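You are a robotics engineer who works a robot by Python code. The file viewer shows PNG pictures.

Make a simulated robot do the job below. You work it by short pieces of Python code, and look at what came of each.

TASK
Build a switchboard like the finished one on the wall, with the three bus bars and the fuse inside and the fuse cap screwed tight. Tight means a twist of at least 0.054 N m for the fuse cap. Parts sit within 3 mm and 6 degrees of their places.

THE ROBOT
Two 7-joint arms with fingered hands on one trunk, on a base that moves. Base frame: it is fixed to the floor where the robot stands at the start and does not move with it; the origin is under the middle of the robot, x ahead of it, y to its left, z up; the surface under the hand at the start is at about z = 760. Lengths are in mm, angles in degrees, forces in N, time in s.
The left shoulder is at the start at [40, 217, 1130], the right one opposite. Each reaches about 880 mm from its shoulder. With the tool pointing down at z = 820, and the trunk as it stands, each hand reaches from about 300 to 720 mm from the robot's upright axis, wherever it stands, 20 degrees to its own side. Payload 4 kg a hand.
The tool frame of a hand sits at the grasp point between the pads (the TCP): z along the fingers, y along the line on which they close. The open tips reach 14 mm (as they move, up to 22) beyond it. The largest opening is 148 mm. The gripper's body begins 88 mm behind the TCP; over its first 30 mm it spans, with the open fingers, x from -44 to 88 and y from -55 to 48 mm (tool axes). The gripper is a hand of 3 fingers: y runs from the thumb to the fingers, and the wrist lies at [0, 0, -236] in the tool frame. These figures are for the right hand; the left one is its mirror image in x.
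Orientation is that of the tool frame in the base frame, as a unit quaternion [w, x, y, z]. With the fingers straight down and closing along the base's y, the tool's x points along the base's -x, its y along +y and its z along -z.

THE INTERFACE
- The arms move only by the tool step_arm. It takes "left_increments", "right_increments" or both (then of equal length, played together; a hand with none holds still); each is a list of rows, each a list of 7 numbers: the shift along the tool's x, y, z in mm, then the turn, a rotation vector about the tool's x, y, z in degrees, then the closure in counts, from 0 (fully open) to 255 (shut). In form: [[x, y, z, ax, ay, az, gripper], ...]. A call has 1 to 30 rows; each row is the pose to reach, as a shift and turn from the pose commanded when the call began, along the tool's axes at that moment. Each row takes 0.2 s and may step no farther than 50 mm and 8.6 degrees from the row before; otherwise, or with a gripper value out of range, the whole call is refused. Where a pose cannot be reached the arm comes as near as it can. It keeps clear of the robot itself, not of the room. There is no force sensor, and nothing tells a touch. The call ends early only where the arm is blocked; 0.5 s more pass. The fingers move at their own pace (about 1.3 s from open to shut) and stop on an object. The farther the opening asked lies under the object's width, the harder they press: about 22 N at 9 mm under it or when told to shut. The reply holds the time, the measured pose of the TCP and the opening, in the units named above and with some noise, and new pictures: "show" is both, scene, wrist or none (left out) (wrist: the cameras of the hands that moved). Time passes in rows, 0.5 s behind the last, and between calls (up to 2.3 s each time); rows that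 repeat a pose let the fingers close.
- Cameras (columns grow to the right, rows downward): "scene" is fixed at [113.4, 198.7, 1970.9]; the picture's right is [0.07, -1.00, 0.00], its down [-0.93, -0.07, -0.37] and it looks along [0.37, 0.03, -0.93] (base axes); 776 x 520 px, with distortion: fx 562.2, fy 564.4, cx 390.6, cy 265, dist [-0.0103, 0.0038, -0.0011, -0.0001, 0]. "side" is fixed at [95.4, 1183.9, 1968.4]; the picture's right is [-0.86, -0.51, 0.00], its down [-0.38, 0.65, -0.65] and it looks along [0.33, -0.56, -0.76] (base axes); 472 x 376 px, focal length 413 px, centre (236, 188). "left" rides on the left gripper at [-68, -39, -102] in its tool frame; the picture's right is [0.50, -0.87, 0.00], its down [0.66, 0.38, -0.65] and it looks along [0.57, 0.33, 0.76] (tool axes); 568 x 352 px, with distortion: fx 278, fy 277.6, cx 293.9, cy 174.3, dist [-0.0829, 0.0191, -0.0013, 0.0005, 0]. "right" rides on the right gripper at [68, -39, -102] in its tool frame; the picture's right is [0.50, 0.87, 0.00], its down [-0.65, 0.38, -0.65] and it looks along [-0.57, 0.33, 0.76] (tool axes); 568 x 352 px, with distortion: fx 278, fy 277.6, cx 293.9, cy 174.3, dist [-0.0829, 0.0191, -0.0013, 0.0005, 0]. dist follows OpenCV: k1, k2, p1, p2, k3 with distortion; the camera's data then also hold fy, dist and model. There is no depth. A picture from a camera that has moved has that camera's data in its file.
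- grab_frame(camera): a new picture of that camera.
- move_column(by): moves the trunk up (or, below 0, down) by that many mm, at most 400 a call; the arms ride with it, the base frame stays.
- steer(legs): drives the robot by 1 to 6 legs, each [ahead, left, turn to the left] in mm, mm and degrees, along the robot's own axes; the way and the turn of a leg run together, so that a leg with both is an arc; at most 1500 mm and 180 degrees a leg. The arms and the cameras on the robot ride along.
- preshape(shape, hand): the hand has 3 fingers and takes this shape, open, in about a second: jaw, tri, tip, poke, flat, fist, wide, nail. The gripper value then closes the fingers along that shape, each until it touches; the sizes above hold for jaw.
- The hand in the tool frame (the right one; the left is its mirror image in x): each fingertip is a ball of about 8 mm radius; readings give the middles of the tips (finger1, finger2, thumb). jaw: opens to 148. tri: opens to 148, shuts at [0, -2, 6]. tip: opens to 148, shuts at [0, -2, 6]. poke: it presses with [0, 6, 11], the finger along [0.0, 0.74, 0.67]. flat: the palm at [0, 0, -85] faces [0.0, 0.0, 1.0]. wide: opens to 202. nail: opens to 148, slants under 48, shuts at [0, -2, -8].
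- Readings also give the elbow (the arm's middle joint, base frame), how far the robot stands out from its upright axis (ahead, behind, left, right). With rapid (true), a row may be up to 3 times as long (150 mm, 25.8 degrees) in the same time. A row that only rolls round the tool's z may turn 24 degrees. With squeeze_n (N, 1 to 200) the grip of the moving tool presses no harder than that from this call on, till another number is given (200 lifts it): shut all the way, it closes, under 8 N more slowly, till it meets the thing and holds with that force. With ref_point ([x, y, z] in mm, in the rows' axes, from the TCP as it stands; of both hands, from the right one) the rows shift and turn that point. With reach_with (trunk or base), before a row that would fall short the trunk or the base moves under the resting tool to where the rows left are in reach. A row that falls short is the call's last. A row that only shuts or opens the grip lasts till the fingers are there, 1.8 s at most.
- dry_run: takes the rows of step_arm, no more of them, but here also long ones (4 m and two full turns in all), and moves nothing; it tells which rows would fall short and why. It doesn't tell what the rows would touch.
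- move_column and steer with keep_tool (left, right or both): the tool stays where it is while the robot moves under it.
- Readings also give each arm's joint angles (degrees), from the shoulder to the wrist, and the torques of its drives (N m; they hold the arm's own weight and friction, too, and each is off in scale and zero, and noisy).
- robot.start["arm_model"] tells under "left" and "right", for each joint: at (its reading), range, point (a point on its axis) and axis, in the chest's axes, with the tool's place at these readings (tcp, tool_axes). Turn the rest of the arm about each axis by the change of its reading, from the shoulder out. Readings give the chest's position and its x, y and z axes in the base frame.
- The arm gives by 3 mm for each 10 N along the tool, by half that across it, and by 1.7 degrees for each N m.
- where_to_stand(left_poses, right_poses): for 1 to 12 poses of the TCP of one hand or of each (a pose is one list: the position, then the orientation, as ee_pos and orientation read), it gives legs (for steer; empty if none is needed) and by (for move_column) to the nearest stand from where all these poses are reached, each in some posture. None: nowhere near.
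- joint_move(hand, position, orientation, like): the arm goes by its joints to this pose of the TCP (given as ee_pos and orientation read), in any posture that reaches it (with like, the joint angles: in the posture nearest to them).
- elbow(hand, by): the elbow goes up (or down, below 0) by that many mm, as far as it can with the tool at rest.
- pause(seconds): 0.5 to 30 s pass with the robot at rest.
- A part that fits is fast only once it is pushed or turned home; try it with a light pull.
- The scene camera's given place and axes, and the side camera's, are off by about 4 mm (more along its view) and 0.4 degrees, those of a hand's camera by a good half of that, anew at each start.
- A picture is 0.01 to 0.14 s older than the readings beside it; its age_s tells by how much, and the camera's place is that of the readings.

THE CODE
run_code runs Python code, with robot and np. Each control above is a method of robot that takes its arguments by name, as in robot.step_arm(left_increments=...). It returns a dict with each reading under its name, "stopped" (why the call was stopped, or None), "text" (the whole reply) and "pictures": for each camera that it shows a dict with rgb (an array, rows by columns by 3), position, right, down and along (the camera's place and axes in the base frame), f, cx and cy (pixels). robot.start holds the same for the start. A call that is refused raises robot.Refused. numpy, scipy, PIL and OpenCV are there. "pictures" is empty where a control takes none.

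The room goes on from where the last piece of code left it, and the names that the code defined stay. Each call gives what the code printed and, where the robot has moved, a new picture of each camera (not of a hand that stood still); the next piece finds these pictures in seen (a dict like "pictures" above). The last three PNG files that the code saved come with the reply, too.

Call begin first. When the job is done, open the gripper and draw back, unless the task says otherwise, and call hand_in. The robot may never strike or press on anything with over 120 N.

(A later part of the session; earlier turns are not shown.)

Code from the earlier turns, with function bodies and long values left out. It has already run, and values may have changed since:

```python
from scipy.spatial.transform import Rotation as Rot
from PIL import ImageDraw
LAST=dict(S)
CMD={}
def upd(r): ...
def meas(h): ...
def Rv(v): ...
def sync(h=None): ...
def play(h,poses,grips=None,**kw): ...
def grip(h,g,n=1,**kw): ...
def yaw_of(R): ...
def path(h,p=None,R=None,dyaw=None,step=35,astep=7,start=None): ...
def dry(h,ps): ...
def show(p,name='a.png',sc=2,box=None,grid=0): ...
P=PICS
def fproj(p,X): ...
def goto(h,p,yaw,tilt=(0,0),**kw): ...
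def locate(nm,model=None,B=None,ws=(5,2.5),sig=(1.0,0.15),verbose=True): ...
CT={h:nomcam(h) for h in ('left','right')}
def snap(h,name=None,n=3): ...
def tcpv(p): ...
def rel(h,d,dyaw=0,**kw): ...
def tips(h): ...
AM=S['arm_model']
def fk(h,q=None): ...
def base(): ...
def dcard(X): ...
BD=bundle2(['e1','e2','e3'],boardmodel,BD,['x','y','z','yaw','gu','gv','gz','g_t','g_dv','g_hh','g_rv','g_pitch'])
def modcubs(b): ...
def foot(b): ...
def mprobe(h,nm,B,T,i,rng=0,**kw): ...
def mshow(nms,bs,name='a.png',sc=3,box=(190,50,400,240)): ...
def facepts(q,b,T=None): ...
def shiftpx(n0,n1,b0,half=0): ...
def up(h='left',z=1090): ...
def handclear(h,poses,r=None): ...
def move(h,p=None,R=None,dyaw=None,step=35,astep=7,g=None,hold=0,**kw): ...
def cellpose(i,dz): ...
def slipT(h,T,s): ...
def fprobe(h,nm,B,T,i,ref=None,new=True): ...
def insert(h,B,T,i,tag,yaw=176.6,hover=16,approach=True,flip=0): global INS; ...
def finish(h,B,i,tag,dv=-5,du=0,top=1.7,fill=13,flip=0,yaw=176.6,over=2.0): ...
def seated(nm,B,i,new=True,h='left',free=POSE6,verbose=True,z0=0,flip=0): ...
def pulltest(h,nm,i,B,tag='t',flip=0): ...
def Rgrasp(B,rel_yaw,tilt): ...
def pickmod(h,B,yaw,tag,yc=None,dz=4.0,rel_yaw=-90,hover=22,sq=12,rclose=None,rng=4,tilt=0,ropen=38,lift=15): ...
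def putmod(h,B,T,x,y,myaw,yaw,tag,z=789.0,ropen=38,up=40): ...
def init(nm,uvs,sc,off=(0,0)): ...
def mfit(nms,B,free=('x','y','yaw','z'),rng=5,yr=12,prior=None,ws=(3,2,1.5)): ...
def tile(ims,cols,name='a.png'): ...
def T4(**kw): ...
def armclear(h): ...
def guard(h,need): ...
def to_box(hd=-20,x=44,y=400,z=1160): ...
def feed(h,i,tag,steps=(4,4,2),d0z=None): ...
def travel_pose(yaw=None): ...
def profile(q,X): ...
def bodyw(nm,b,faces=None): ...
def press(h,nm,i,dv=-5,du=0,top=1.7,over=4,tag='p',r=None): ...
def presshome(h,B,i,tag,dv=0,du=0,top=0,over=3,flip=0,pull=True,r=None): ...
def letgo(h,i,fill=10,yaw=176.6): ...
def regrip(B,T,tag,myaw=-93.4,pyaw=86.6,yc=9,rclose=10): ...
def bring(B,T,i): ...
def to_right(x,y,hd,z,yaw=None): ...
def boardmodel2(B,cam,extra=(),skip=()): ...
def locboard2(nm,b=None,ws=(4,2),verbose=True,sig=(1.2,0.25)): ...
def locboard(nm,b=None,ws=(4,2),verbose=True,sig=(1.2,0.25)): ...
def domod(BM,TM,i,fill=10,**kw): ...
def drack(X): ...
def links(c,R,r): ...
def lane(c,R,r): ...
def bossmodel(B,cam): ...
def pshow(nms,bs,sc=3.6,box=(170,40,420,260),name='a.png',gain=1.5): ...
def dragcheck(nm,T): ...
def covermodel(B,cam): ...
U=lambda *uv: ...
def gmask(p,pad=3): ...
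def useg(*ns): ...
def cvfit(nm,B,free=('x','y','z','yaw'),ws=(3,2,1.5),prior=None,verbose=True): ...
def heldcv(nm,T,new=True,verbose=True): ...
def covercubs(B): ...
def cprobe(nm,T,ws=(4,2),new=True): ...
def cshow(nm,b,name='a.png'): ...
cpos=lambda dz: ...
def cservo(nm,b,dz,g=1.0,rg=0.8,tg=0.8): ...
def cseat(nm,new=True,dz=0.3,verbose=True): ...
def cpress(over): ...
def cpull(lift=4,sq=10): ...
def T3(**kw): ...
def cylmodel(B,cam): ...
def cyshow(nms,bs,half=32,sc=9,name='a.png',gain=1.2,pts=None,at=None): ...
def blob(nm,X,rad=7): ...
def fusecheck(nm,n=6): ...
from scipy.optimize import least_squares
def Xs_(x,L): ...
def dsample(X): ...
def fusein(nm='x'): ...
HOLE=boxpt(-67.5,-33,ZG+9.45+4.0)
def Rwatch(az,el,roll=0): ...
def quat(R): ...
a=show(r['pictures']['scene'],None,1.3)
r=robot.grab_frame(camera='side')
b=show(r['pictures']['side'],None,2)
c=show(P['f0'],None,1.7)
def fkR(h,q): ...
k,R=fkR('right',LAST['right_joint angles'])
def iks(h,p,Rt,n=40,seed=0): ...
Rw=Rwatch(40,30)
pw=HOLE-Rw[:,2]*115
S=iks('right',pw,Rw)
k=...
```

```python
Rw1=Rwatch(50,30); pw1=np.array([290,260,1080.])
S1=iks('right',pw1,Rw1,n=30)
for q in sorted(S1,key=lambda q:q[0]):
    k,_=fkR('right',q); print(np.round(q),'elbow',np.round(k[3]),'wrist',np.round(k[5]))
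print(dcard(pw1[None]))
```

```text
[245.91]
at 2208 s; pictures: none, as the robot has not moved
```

```python
def ik1(h,p,Rt,q0,w=0.02):
    rg=np.array(AM[h]['range']); q0=np.clip(q0,rg[:,0]+4,rg[:,1]-4)
    def f(q):
        k,R=fkR(h,q); return np.r_[k[-1]-p,3*Rot.from_matrix(Rt.T@R).as_rotvec(degrees=True),w*(q-q0)]
    s=least_squares(f,q0,bounds=(rg[:,0]+3,rg[:,1]-3),max_nfev=60); return s.x,np.linalg.norm(s.fun[:6])
q0=np.array([59,-3,-96,104,27,-67,21.])
for p,az,el in [((330,450,950),45,30),((320,400,1000),45,30),((320,350,1050),45,30),((300,300,1050),45,30),((300,300,1080),40,20),((300,250,1080),30,20),((300,200,1100),20,20),((330,330,1050),45,40)]:
    q,e=ik1('right',np.array(p,float),Rwatch(az,el),q0); k,_=fkR('right',q); print(p,az,el,np.round(q),'err %.1f'%e,'elbow',np.round(k[3]),'wrist',np.round(k[5]),'card %.0f'%dcard(np.array([p],float))[0])
print(fk('right'))
```

```text
(330, 450, 950) 45 30 [ 70.  11. -94. 126.  38. -70.  21.] err 0.0 elbow [ 182.   27. 1051.] wrist [ 186.  306. 1068.] card 171
(320, 400, 1000) 45 30 [ 78.  19. -91. 134.  46. -69.  22.] err 0.0 elbow [ 170.  -23. 1104.] wrist [ 176.  256. 1118.] card 189
(320, 350, 1050) 45 30 [ 87.  28. -89. 137.  55. -61.  18.] err 0.0 elbow [ 141.  -71. 1162.] wrist [ 176.  206. 1168.] card 210
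(300, 300, 1050) 45 30 [ 87.  39. -90. 141.  57. -54.  10.] err 1.5 elbow [  89. -116. 1167.] wrist [ 158.  155. 1168.] card 225
(300, 300, 1080) 40 20 [ 71.  40. -72. 141.  58. -57.   2.] err 18.7 elbow [  74. -115. 1094.] wrist [ 156.  143. 1164.] card 240
(300, 250, 1080) 30 20 [ 61.  43. -57. 141.  67. -66.  -3.] err 32.5 elbow [  39. -123. 1056.] wrist [ 150.  109. 1167.] card 237
(300, 200, 1100) 20 20 [ 60.  45. -47. 141.  76. -76.   2.] err 42.1 elbow [  24. -133. 1063.] wrist [ 141.   82. 1199.] card 244
(330, 330, 1050) 45 40 [ 94.  28. -90. 132.  74. -62.   8.] err 0.0 elbow [ 141.  -70. 1203.] wrist [ 202.  202. 1201.] card 201
[[-100.31  247.17 1180.22]
 [-124.2   181.16 1180.14]
 [-111.6    76.61 1210.38]
 [ -61.   -159.11 1300.48]
 [  -1.04 -107.59 1350.98]
 [  93.83   40.77 1419.4 ]
 [  94.14   40.91 1364.4 ]
 [  95.04   41.3  1183.7 ]]
at 2208 s; pictures: none, as the robot has not moved
```

```python
pw1=np.array([320,330,1060.]); Rw1=Rwatch(45,40)
q1,e=ik1('right',pw1,Rw1,np.array([94,28,-90,132,74,-62,8.])); print(q1,e)
qa=np.array(LAST['right_joint angles'])
for t in np.linspace(0,1,9):
    k,R=fkR('right',qa+(q1-qa)*t); print(np.round(k[-1]),'card %.0f'%dcard(k).min(), 'to left hand %.0f'%np.linalg.norm(k[-1]-fk('left')[5]))
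grip('right',250,n=2)
try:
    r=upd(robot.joint_move(hand='right',position=list(map(float,pw1)),orientation=quat(Rw1),like=list(map(float,q1))))
    sync('right'); print(meas('right'),LAST['right_joint angles'])
except robot.Refused as e: print('refused',e)
fusein(); tips('left')
```

```text
[ 95.42  28.59 -89.19 133.63  74.88 -62.62  10.03] 0.0008378077249732967
[  95.   41. 1184.] card 453 to left hand 659
[ 109.  116. 1169.] card 439 to left hand 589
[ 105.  208. 1180.] card 453 to left hand 519
[ 106.  290. 1223.] card 478 to left hand 465
[ 137.  346. 1276.] card 462 to left hand 417
[ 206.  373. 1300.] card 438 to left hand 360
[ 283.  377. 1264.] card 356 to left hand 296
[ 330.  362. 1172.] card 263 to left hand 264
[ 320.  330. 1060.] card 214 to left hand 311
(array([ 320.5,  330.2, 1060.3]), array([[-0.75, -0.39,  0.54],
       [-0.04,  0.84,  0.54],
       [-0.67,  0.38, -0.64]])) [96.3, 28.7, -89.2, 134.7, 74.4, -62.9, 11.7]
   fuse top px 36 [294.  156.2]
  w 2.2 tips [[-8.6, 4.7, 5.1], [6.5, 4.2, 6.1], [-0.4, -8.2, 5.7]] r [9.8  7.74 8.21] tcp-cmd [ 1.93  0.92 -1.13]
at 2220 s; pictures: scene, right, side
```

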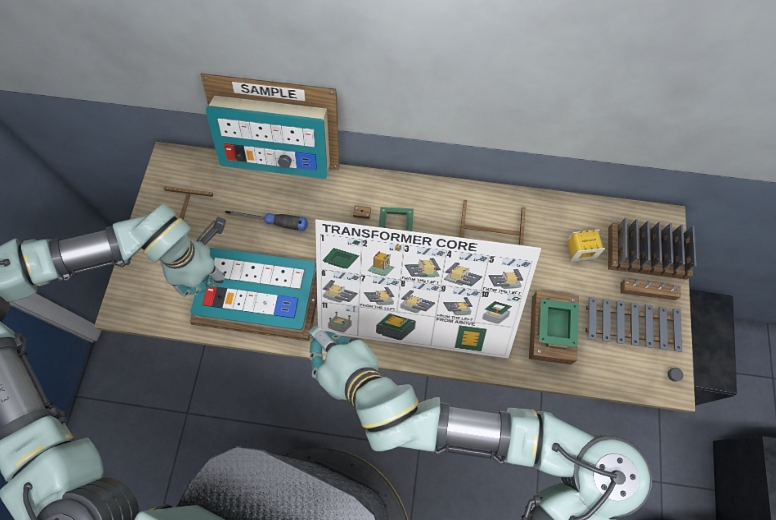

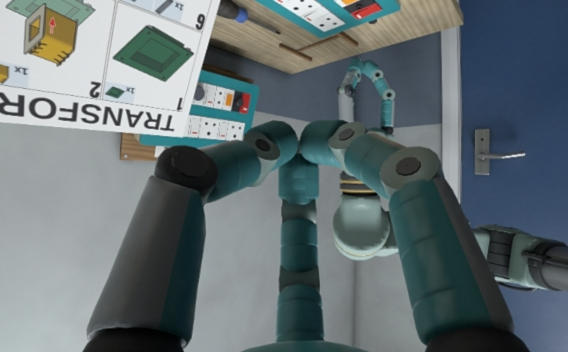

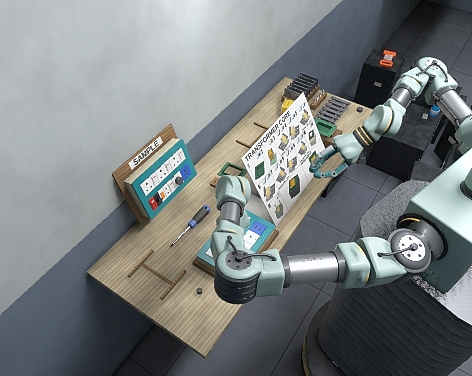

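```python
Rw=Rwatch(42,30); pw=HOLE-Rw[:,2]*115
ps=path('right',[335,480,950],Rw,None,step=30,astep=5); ps+=path('right',pw,Rw,None,step=20,start=ps[-1])
t=dry('right',ps); print(t[:400])
if 'fall short' not in t:
    play('right',ps); print(meas('right')[0],LAST['right_joint angles'],LAST['chest position'])
    snap('right','w0'); 
    im=show(P['w0'],None,3).rotate(180); im.save('a.png')
    print(fproj(P['w0'],HOLE[None]))
fusein(); tips('left')
```

```text
every row is in reach
right fingertips at the last pose, as now bent (base frame): [[373.0, 538.0, 869.0], [384.0, 537.0, 881.0], [384.0, 526.0, 869.0]]
[375.9 529.3 874.4] [63.1, -2.5, -99.0, 105.3, 27.5, -64.1, 22.4] [-83.1, 399.3, 1177.1]
[[292.96  73.99]]
   fuse top px 37 [293.  155.5]
  w 1.9 tips [[-7.7, 5.0, 6.2], [7.1, 5.2, 6.2], [-0.4, -8.2, 5.7]] r [9.18 8.8  8.21] tcp-cmd [ 1.83  0.92 -1.23]
at 2224 s; pictures: scene, right, side, a.png
```

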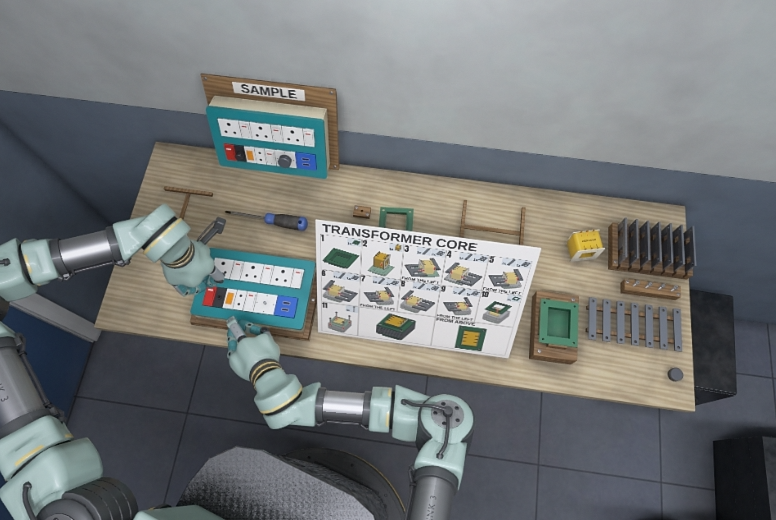

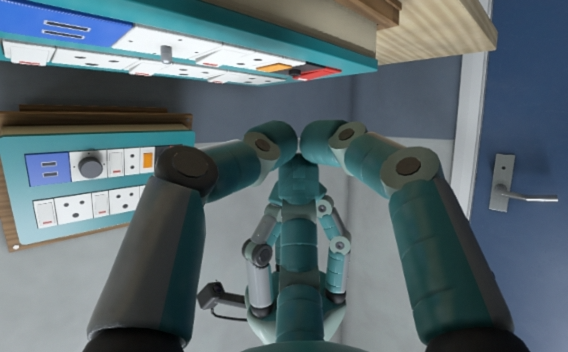

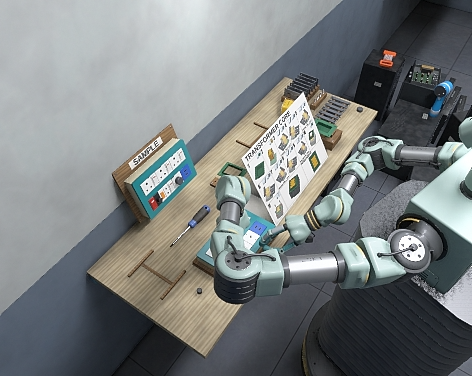

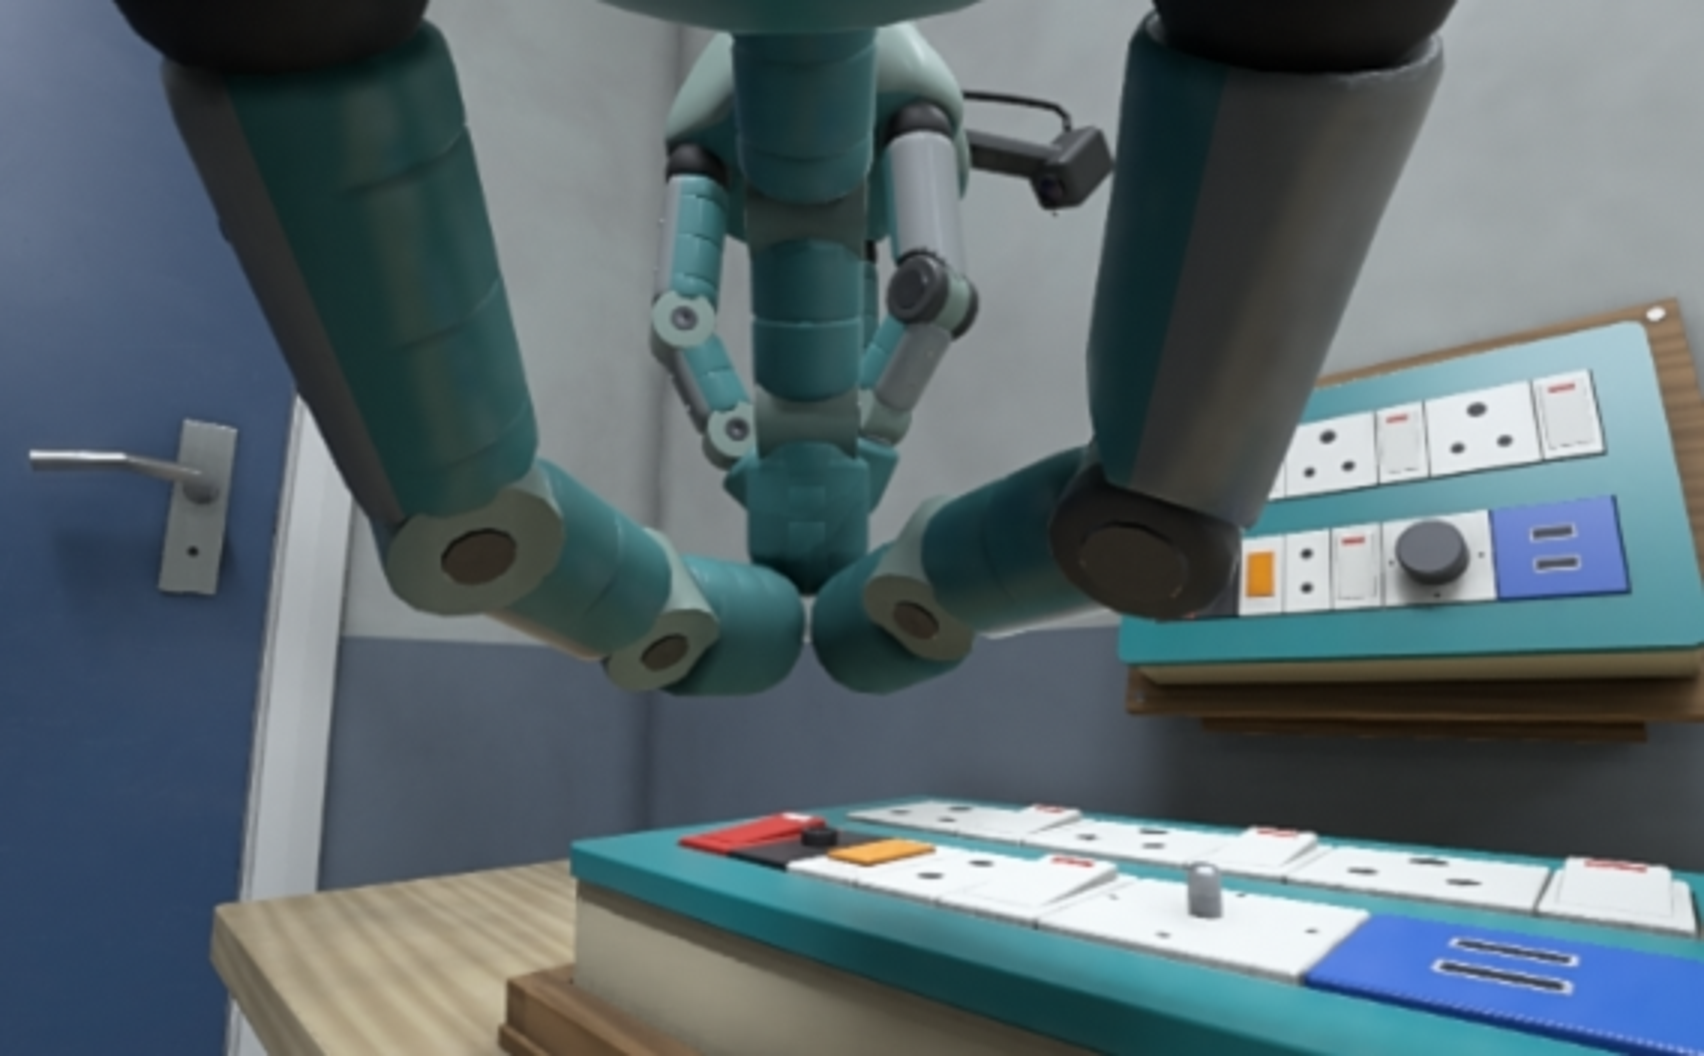

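```python
def wview(nm,c=(294,82),half=(36,28),sc=12,n=4,gain=1.3):
    snap('right',nm,n=n); a=np.clip(P[nm]['rgb'].astype(float)*gain,0,255).astype(np.uint8)
    return show(a,None,sc,(c[0]-half[0],c[1]-half[1],c[0]+half[0],c[1]+half[1])).rotate(180)
goto('left',HOLE+[0,0,50],-3.4,step=15); goto('left',HOLE+[0,0,34],-3.4,step=6,hold=2)
tips('left'); fusein()
im=wview('w1'); tile([im,show(P['x'],None,1.5)],2)
```

```text
w 1.9 tips [[-7.7, 5.0, 6.2], [7.4, 3.4, 5.4], [-0.4, -8.2, 5.7]] r [9.18 8.14 8.21] tcp-cmd [ 0.43 -0.08 -1.43]
   fuse top px 31 [293.5 155.6]
at 2228 s; pictures: scene, left, side, a.png
```

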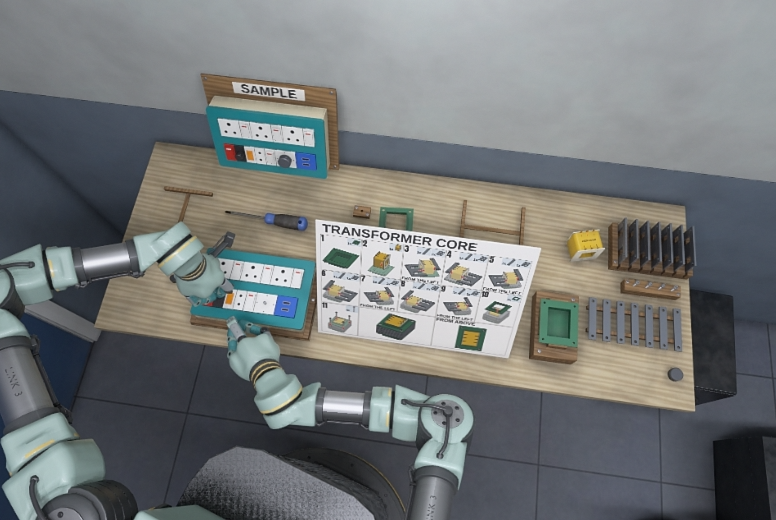

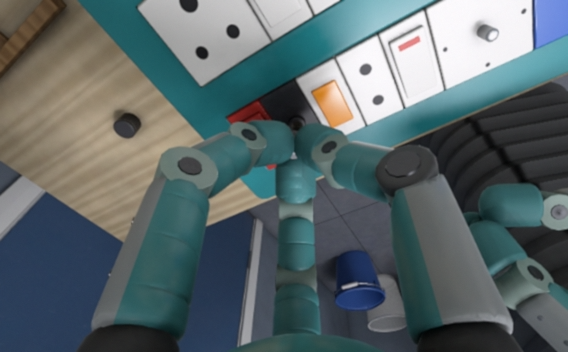

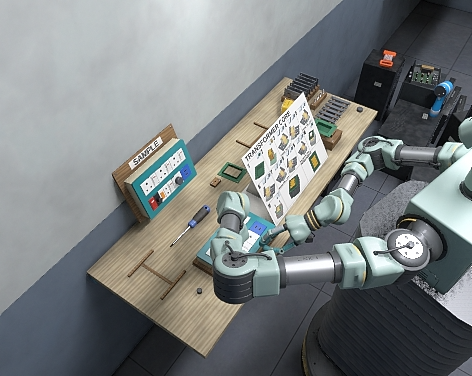

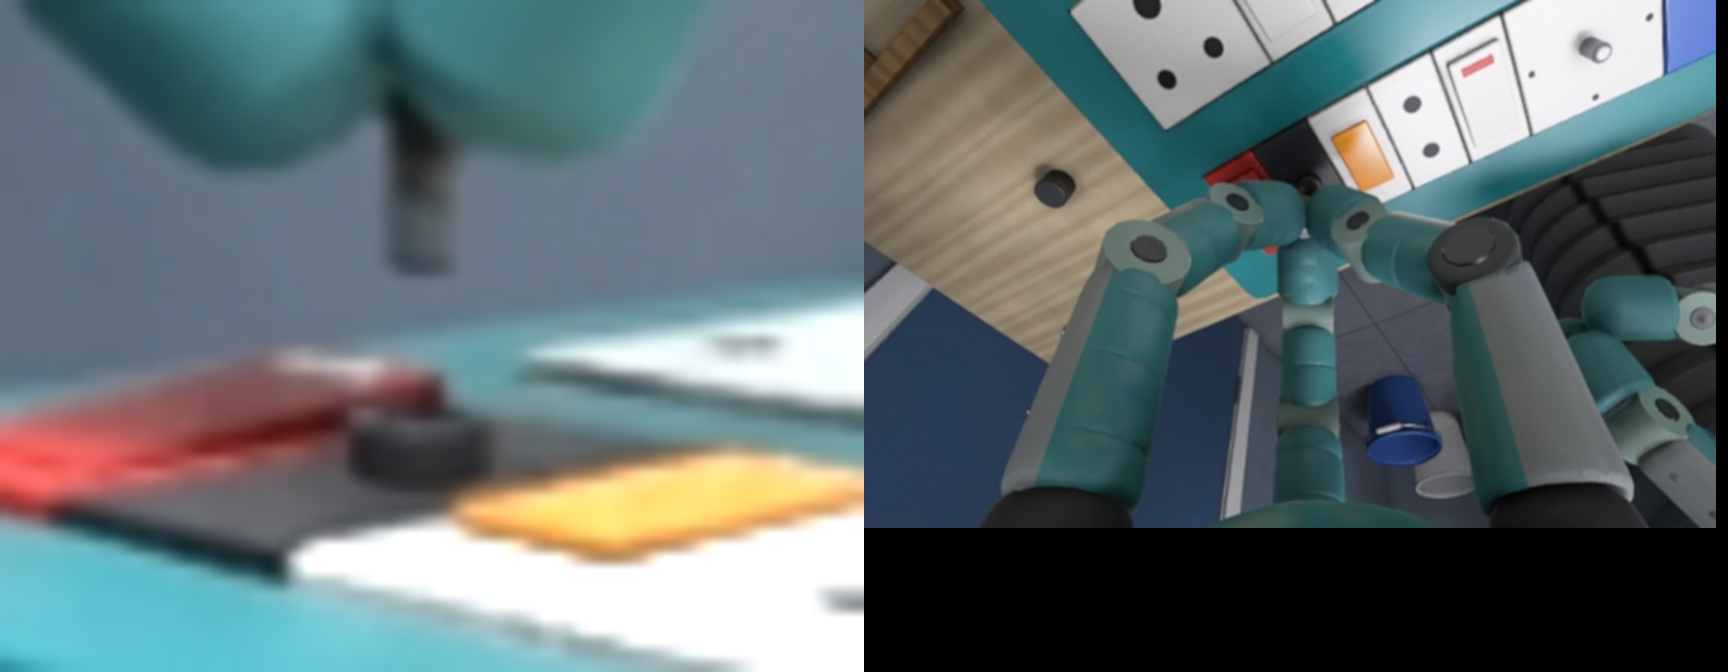

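```python
P['l1']=dict(P['x']); 
def bloc(nm,verbose=True):
    useg(nm); P[nm].pop('dx',None)
    def bm(B,cam):
        s,k,c=boardmodel2(B,cam,()); k[:4]=[None]*4; return s,k,c
    locate(nm,bm,BD,ws=(5,3,2),verbose=False,sig=(2,0.4))
    c,R=tcpv(nm)
    if verbose: print(nm,'tcp-HOLE',c-HOLE,'tilt',R[:2,2]*57.3,'sd',P[nm]['sd'][:3],'cmd-HOLE',P[nm]['cmd'][0]-HOLE)
    return c,R
snap('left','l1',n=3); bloc('l1')
ims=[wview('w1')]
goto('left',HOLE+[0,0,36],41.6,step=6); goto('left',HOLE+[0,0,34],86.6,step=6,hold=2)
snap('left','l2',n=3); bloc('l2'); ims.append(wview('w2'))
ims+= [show(P[n],None,12,(258,112,330,168)) for n in('l1','l2')]
tile(ims,2); fusein()
```

```text
l1 tcp-HOLE [ 0.59  0.57 32.92] tilt [-0.23 -0.07] sd [0.09 0.11 0.2 ] cmd-HOLE [ 0.  0. 34.]
l2 tcp-HOLE [ 0.29  0.46 33.87] tilt [-0.65  0.12] sd [0.1  0.12 0.12] cmd-HOLE [ 0.  0. 34.]
   fuse top px 39 [293.9 157.1]
at 2235 s; pictures: scene, left, side, a.png
```

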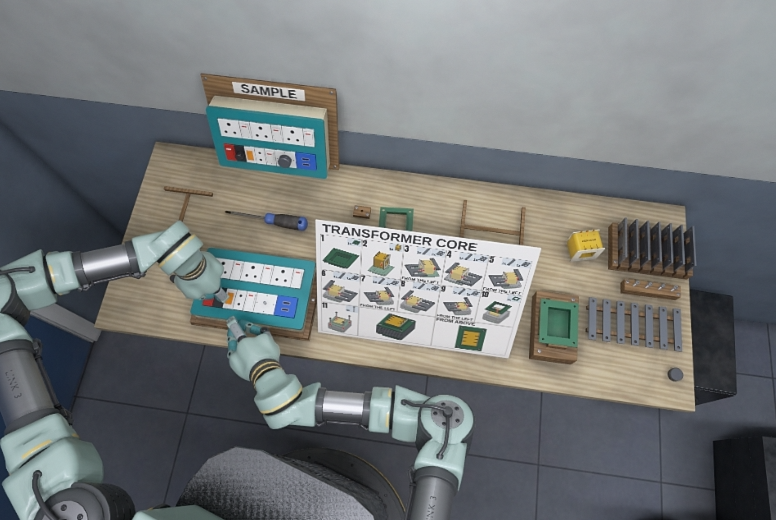

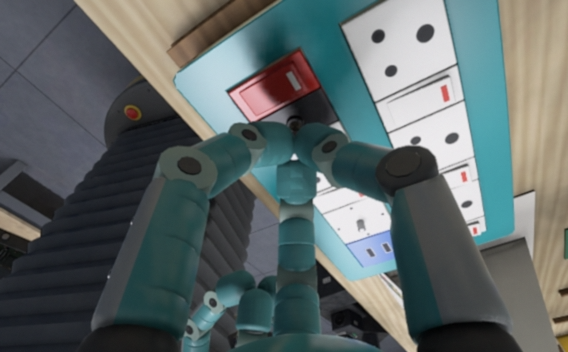

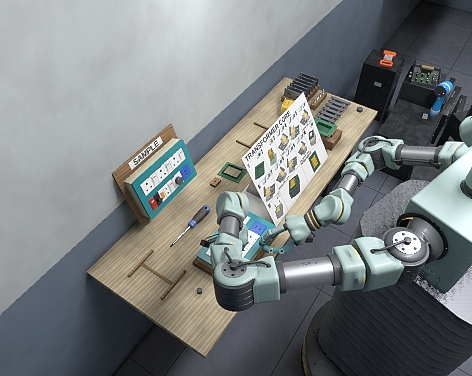

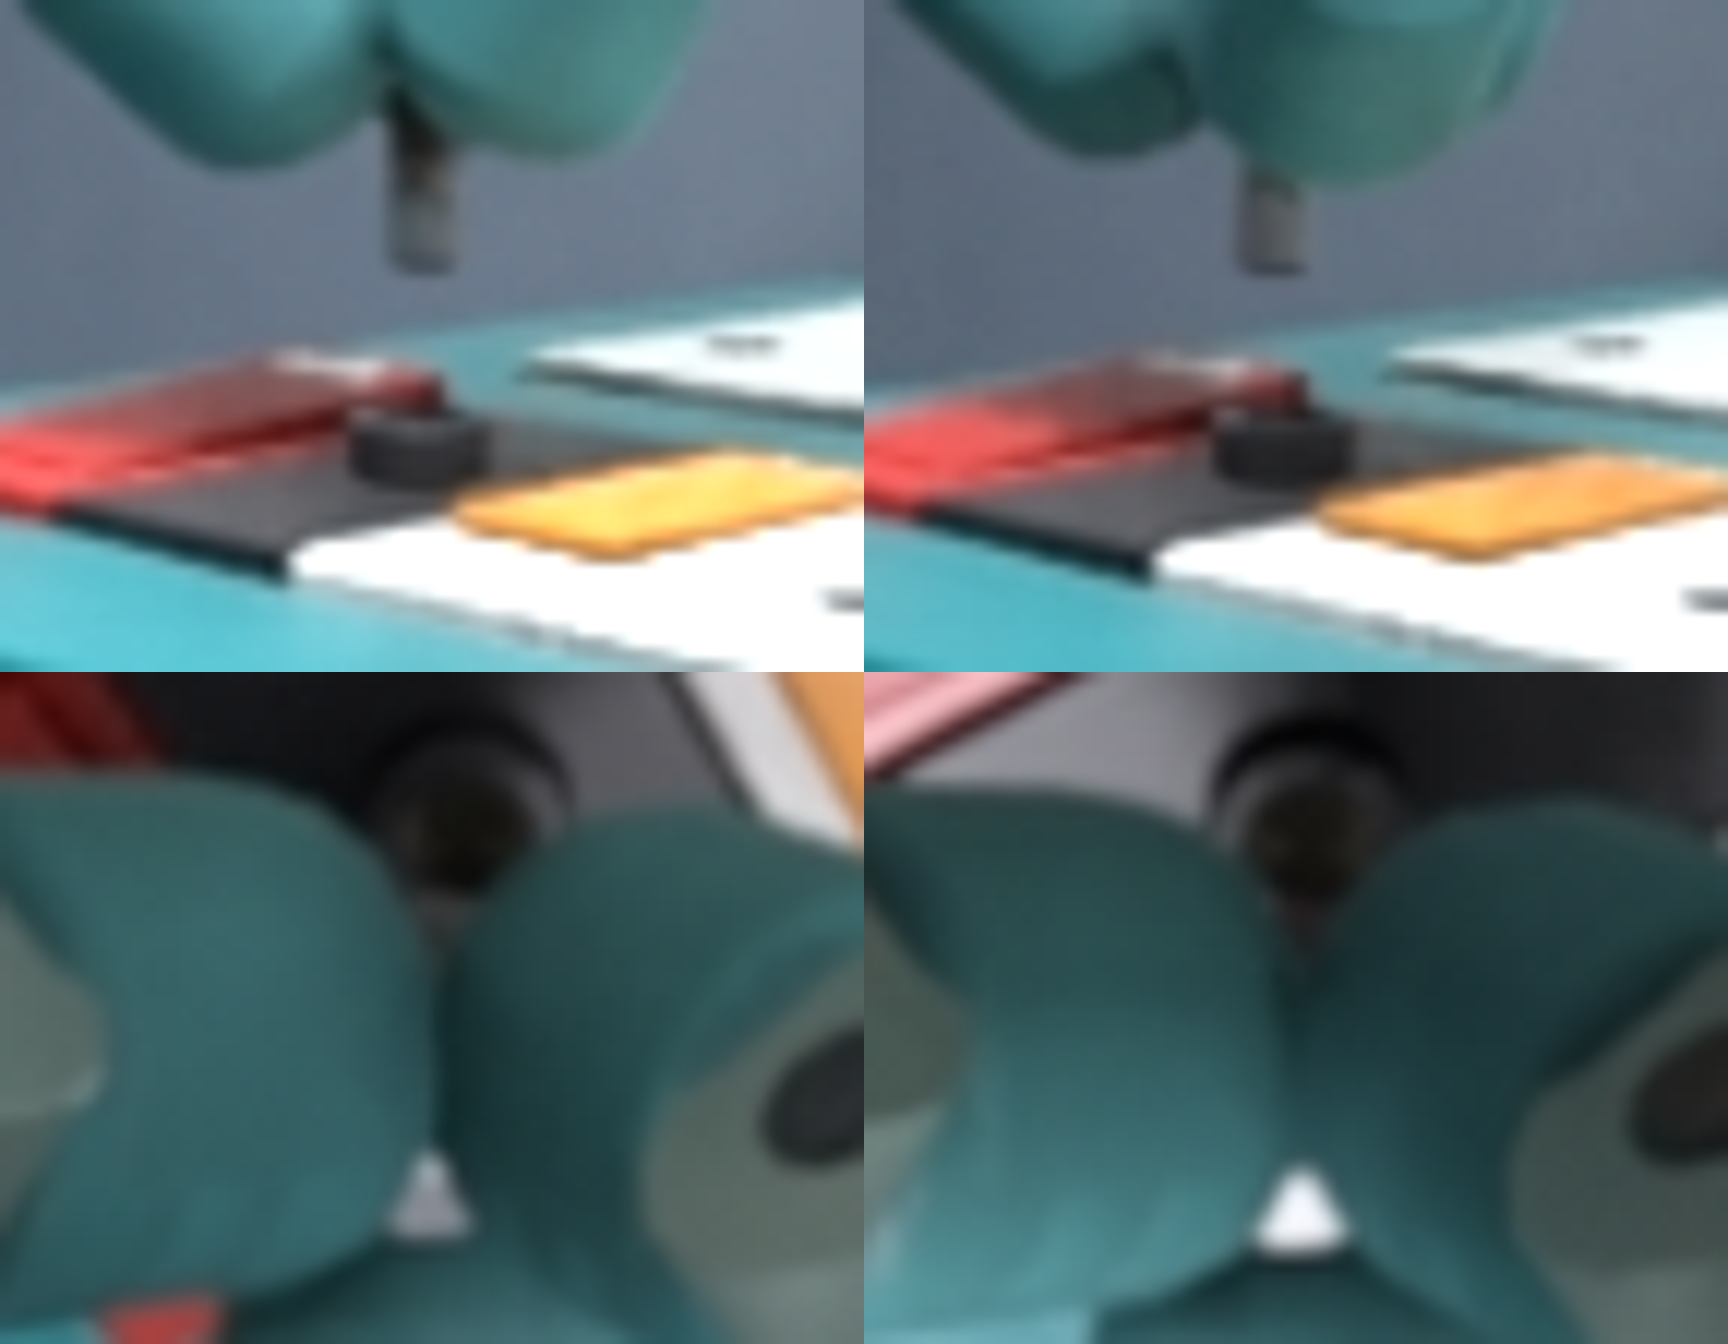

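```python
h='left'
FT=np.array([-0.53,-0.24])
def both(nm):
    snap('left',nm,n=2); c,R=bloc(nm); im=wview('w'+nm)
    d=ImageDraw.Draw(im); d.line([(419,0),(419,40)],fill='yellow'); d.line([(419,500),(419,560)],fill='yellow')
    return c,[im,show(P[nm],None,12,(258,112,330,168))]
goto(h,HOLE+[-1,-0.7,35],41.6,step=6); goto(h,HOLE+[-1,-0.7,33],-3.4,step=6); rel(h,[0,0,-6],step=2,hold=2)
c,ims=both('l3')
e=(c-HOLE)[:2]-FT; print('err',e)
if np.linalg.norm(e)>0.25:
    rel(h,[-e[0],-e[1],0],hold=2); c,i2=both('l4'); ims+=i2; print('err',(c-HOLE)[:2]-FT)
tile(ims,2)
```

```text
l3 tcp-HOLE [-1.74  0.34 25.13] tilt [-0.79 -0.23] sd [0.06 0.09 0.17] cmd-HOLE [-1.  -0.7 27. ]
err [-1.21  0.58]
l4 tcp-HOLE [-0.21 -1.24 25.76] tilt [-0.55 -0.24] sd [0.06 0.09 0.14] cmd-HOLE [ 0.21 -1.28 27.  ]
err [ 0.32 -1.  ]
at 2243 s; pictures: scene, left, side, a.png
```

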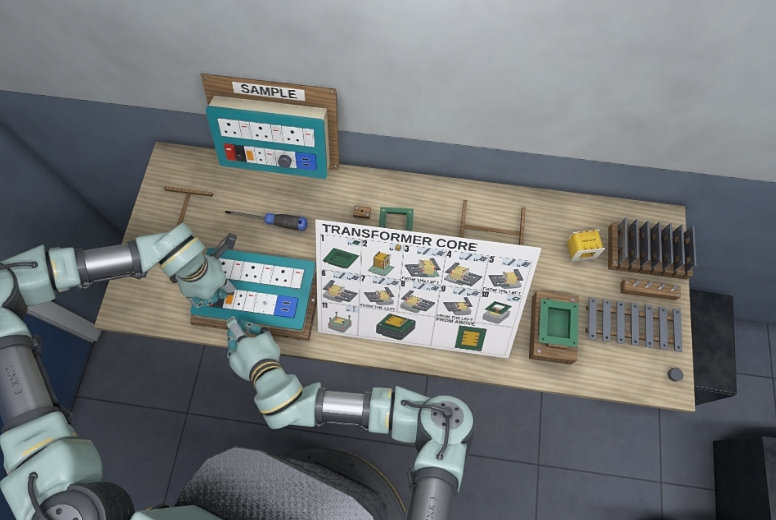

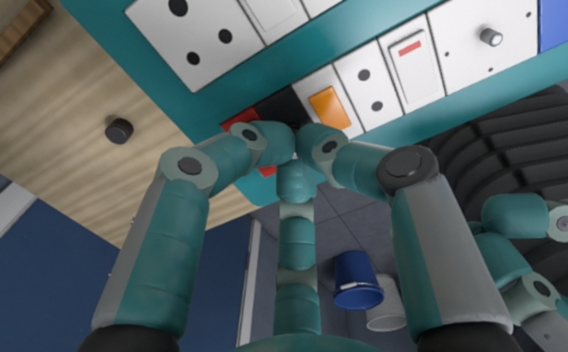

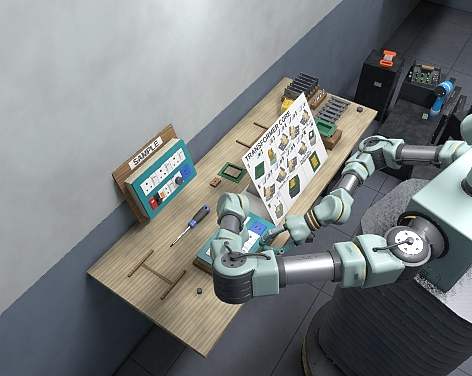

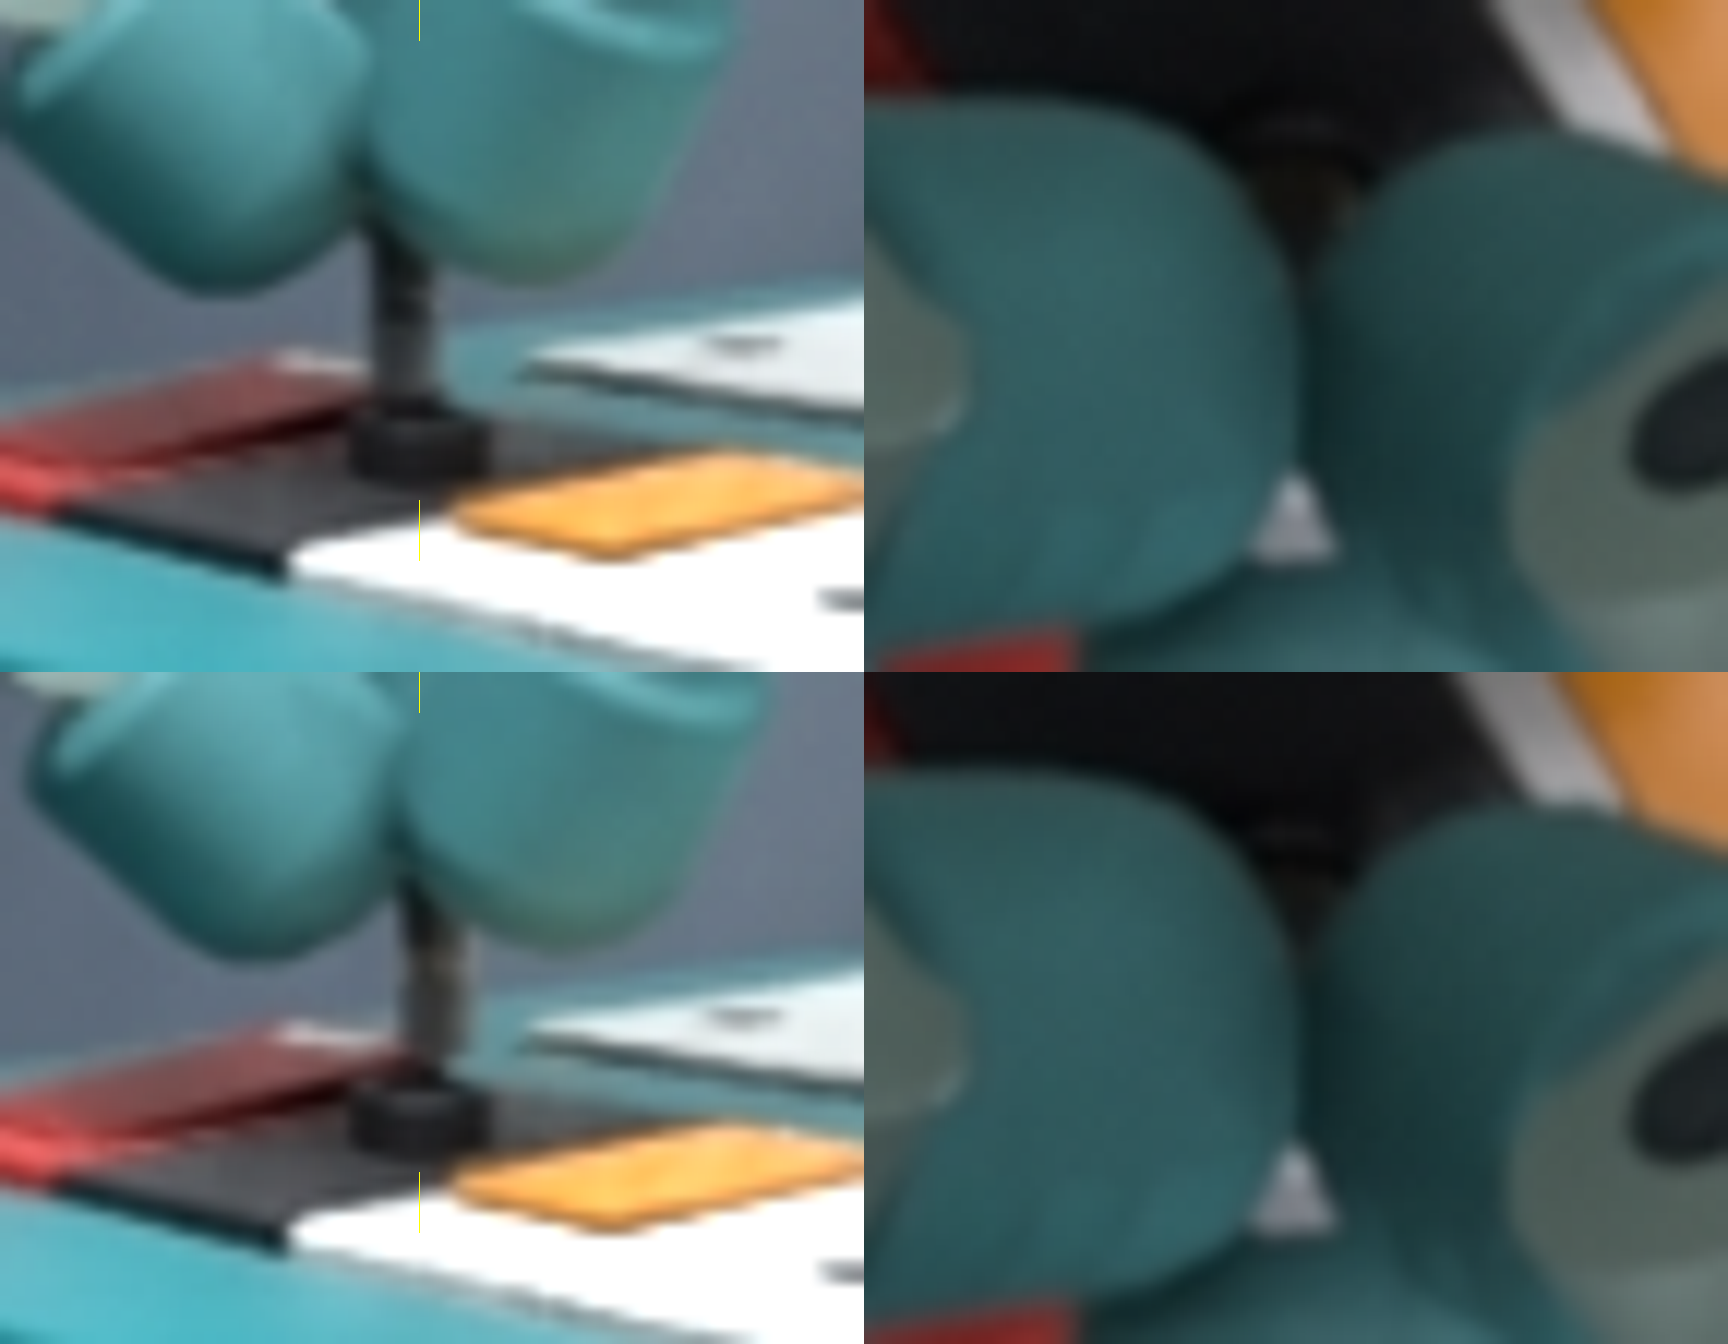

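```python
FT=np.array([-0.70,-0.05]); ims=[]
cm=[]
for i in range(6):
    e=(c-HOLE)[:2]-FT; z=(c-HOLE)[2]
    if np.linalg.norm(e)<0.35 and z<25.2: break
    dz=np.clip(24.6-z,-1,1)*0.7
    rel(h,[-0.6*e[0],-0.6*e[1],dz],hold=1); snap(h,'l5',n=2); c,R=bloc('l5')
c,ims=both('l5'); print('err',(c-HOLE)[:2]-FT); tile(ims,2)
```

```text
l5 tcp-HOLE [-0.64  0.34 24.46] tilt [-0.64 -0.21] sd [0.06 0.09 0.15] cmd-HOLE [-0.09 -0.56 26.3 ]
l5 tcp-HOLE [-0.61  0.34 24.45] tilt [-0.64 -0.24] sd [0.06 0.09 0.15] cmd-HOLE [-0.12 -0.8  26.4 ]
l5 tcp-HOLE [-0.61  0.32 24.43] tilt [-0.66 -0.23] sd [0.06 0.09 0.15] cmd-HOLE [-0.18 -1.03 26.51]
l5 tcp-HOLE [-0.14 -0.26 24.84] tilt [-0.58 -0.22] sd [0.06 0.09 0.15] cmd-HOLE [-0.23 -1.25 26.62]
l5 tcp-HOLE [-0.84  0.14 24.1 ] tilt [-0.61 -0.19] sd [0.06 0.09 0.15] cmd-HOLE [-0.57 -1.12 26.46]
l5 tcp-HOLE [-0.83  0.19 24.1 ] tilt [-0.66 -0.2 ] sd [0.06 0.09 0.15] cmd-HOLE [-0.57 -1.12 26.46]
err [-0.13  0.24]
at 2249 s; pictures: scene, side, a.png
```

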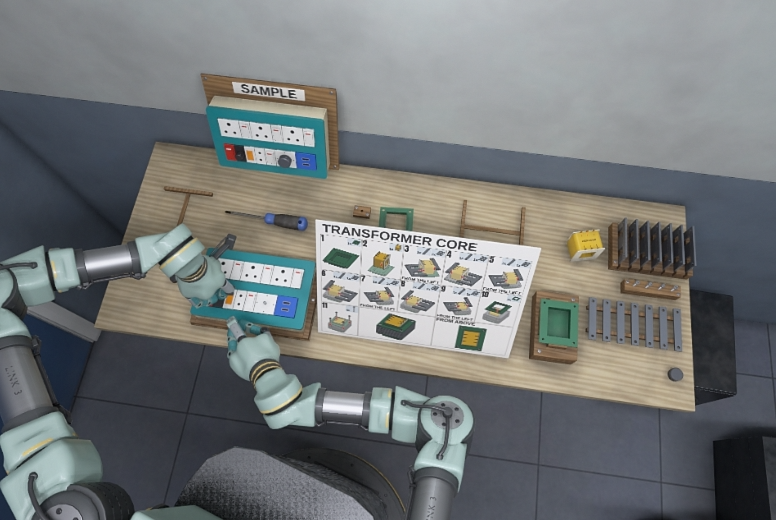

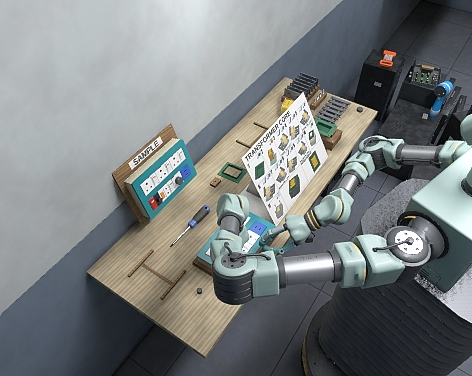

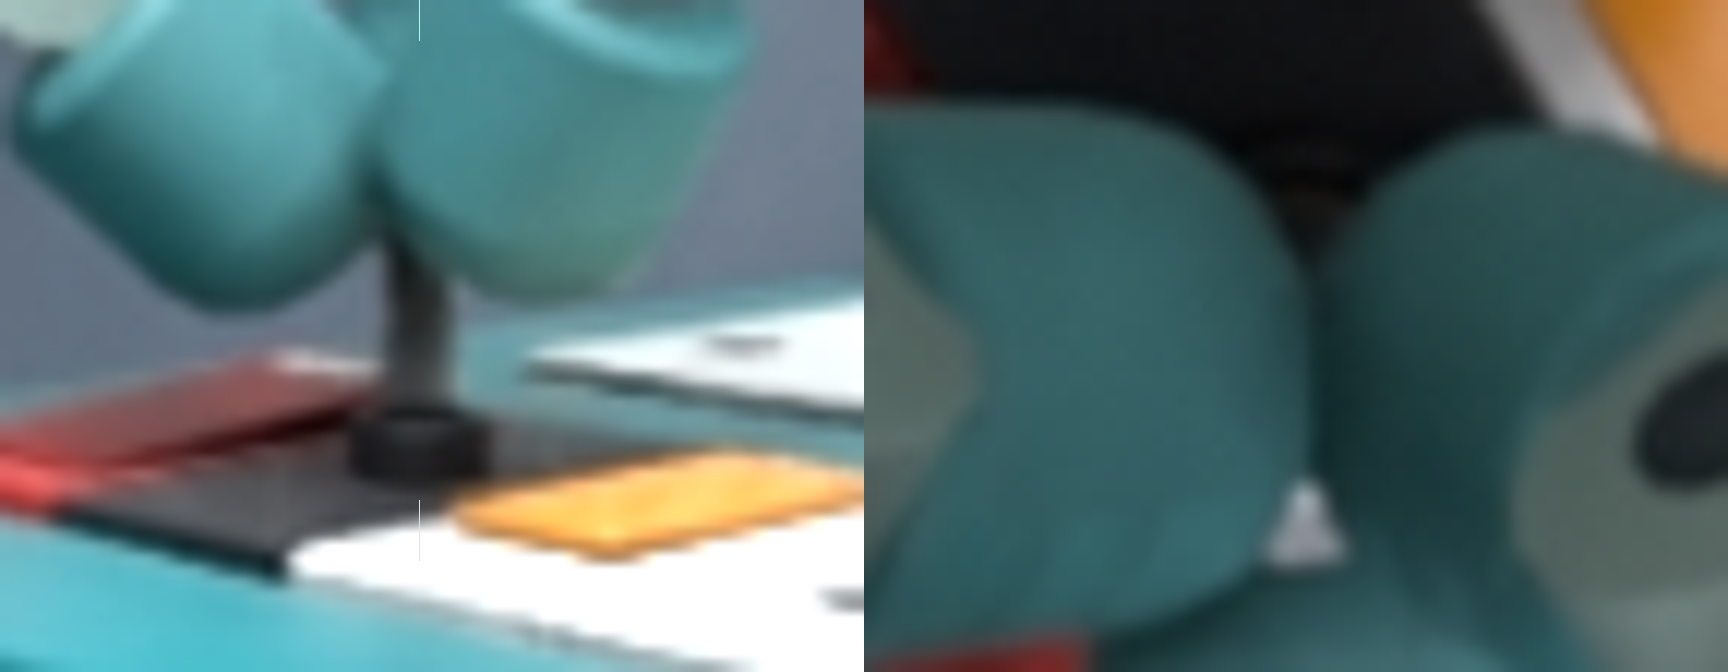

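```python
ims=[]
for i in range(2):
    rel(h,[0,0,-1.5],step=0.75,hold=1); c,i2=both('l6'); ims+=i2; print('err',(c-HOLE)[:2]-FT)
tile(ims,2)
```

```text
l6 tcp-HOLE [-0.94  0.1  22.84] tilt [-0.65 -0.24] sd [0.06 0.09 0.15] cmd-HOLE [-0.57 -1.12 24.96]
err [-0.24  0.15]
l6 tcp-HOLE [-0.62  0.6  22.2 ] tilt [-0.66 -0.17] sd [0.06 0.09 0.15] cmd-HOLE [-0.57 -1.12 23.46]
err [0.08 0.65]
at 2253 s; pictures: scene, side, a.png
```

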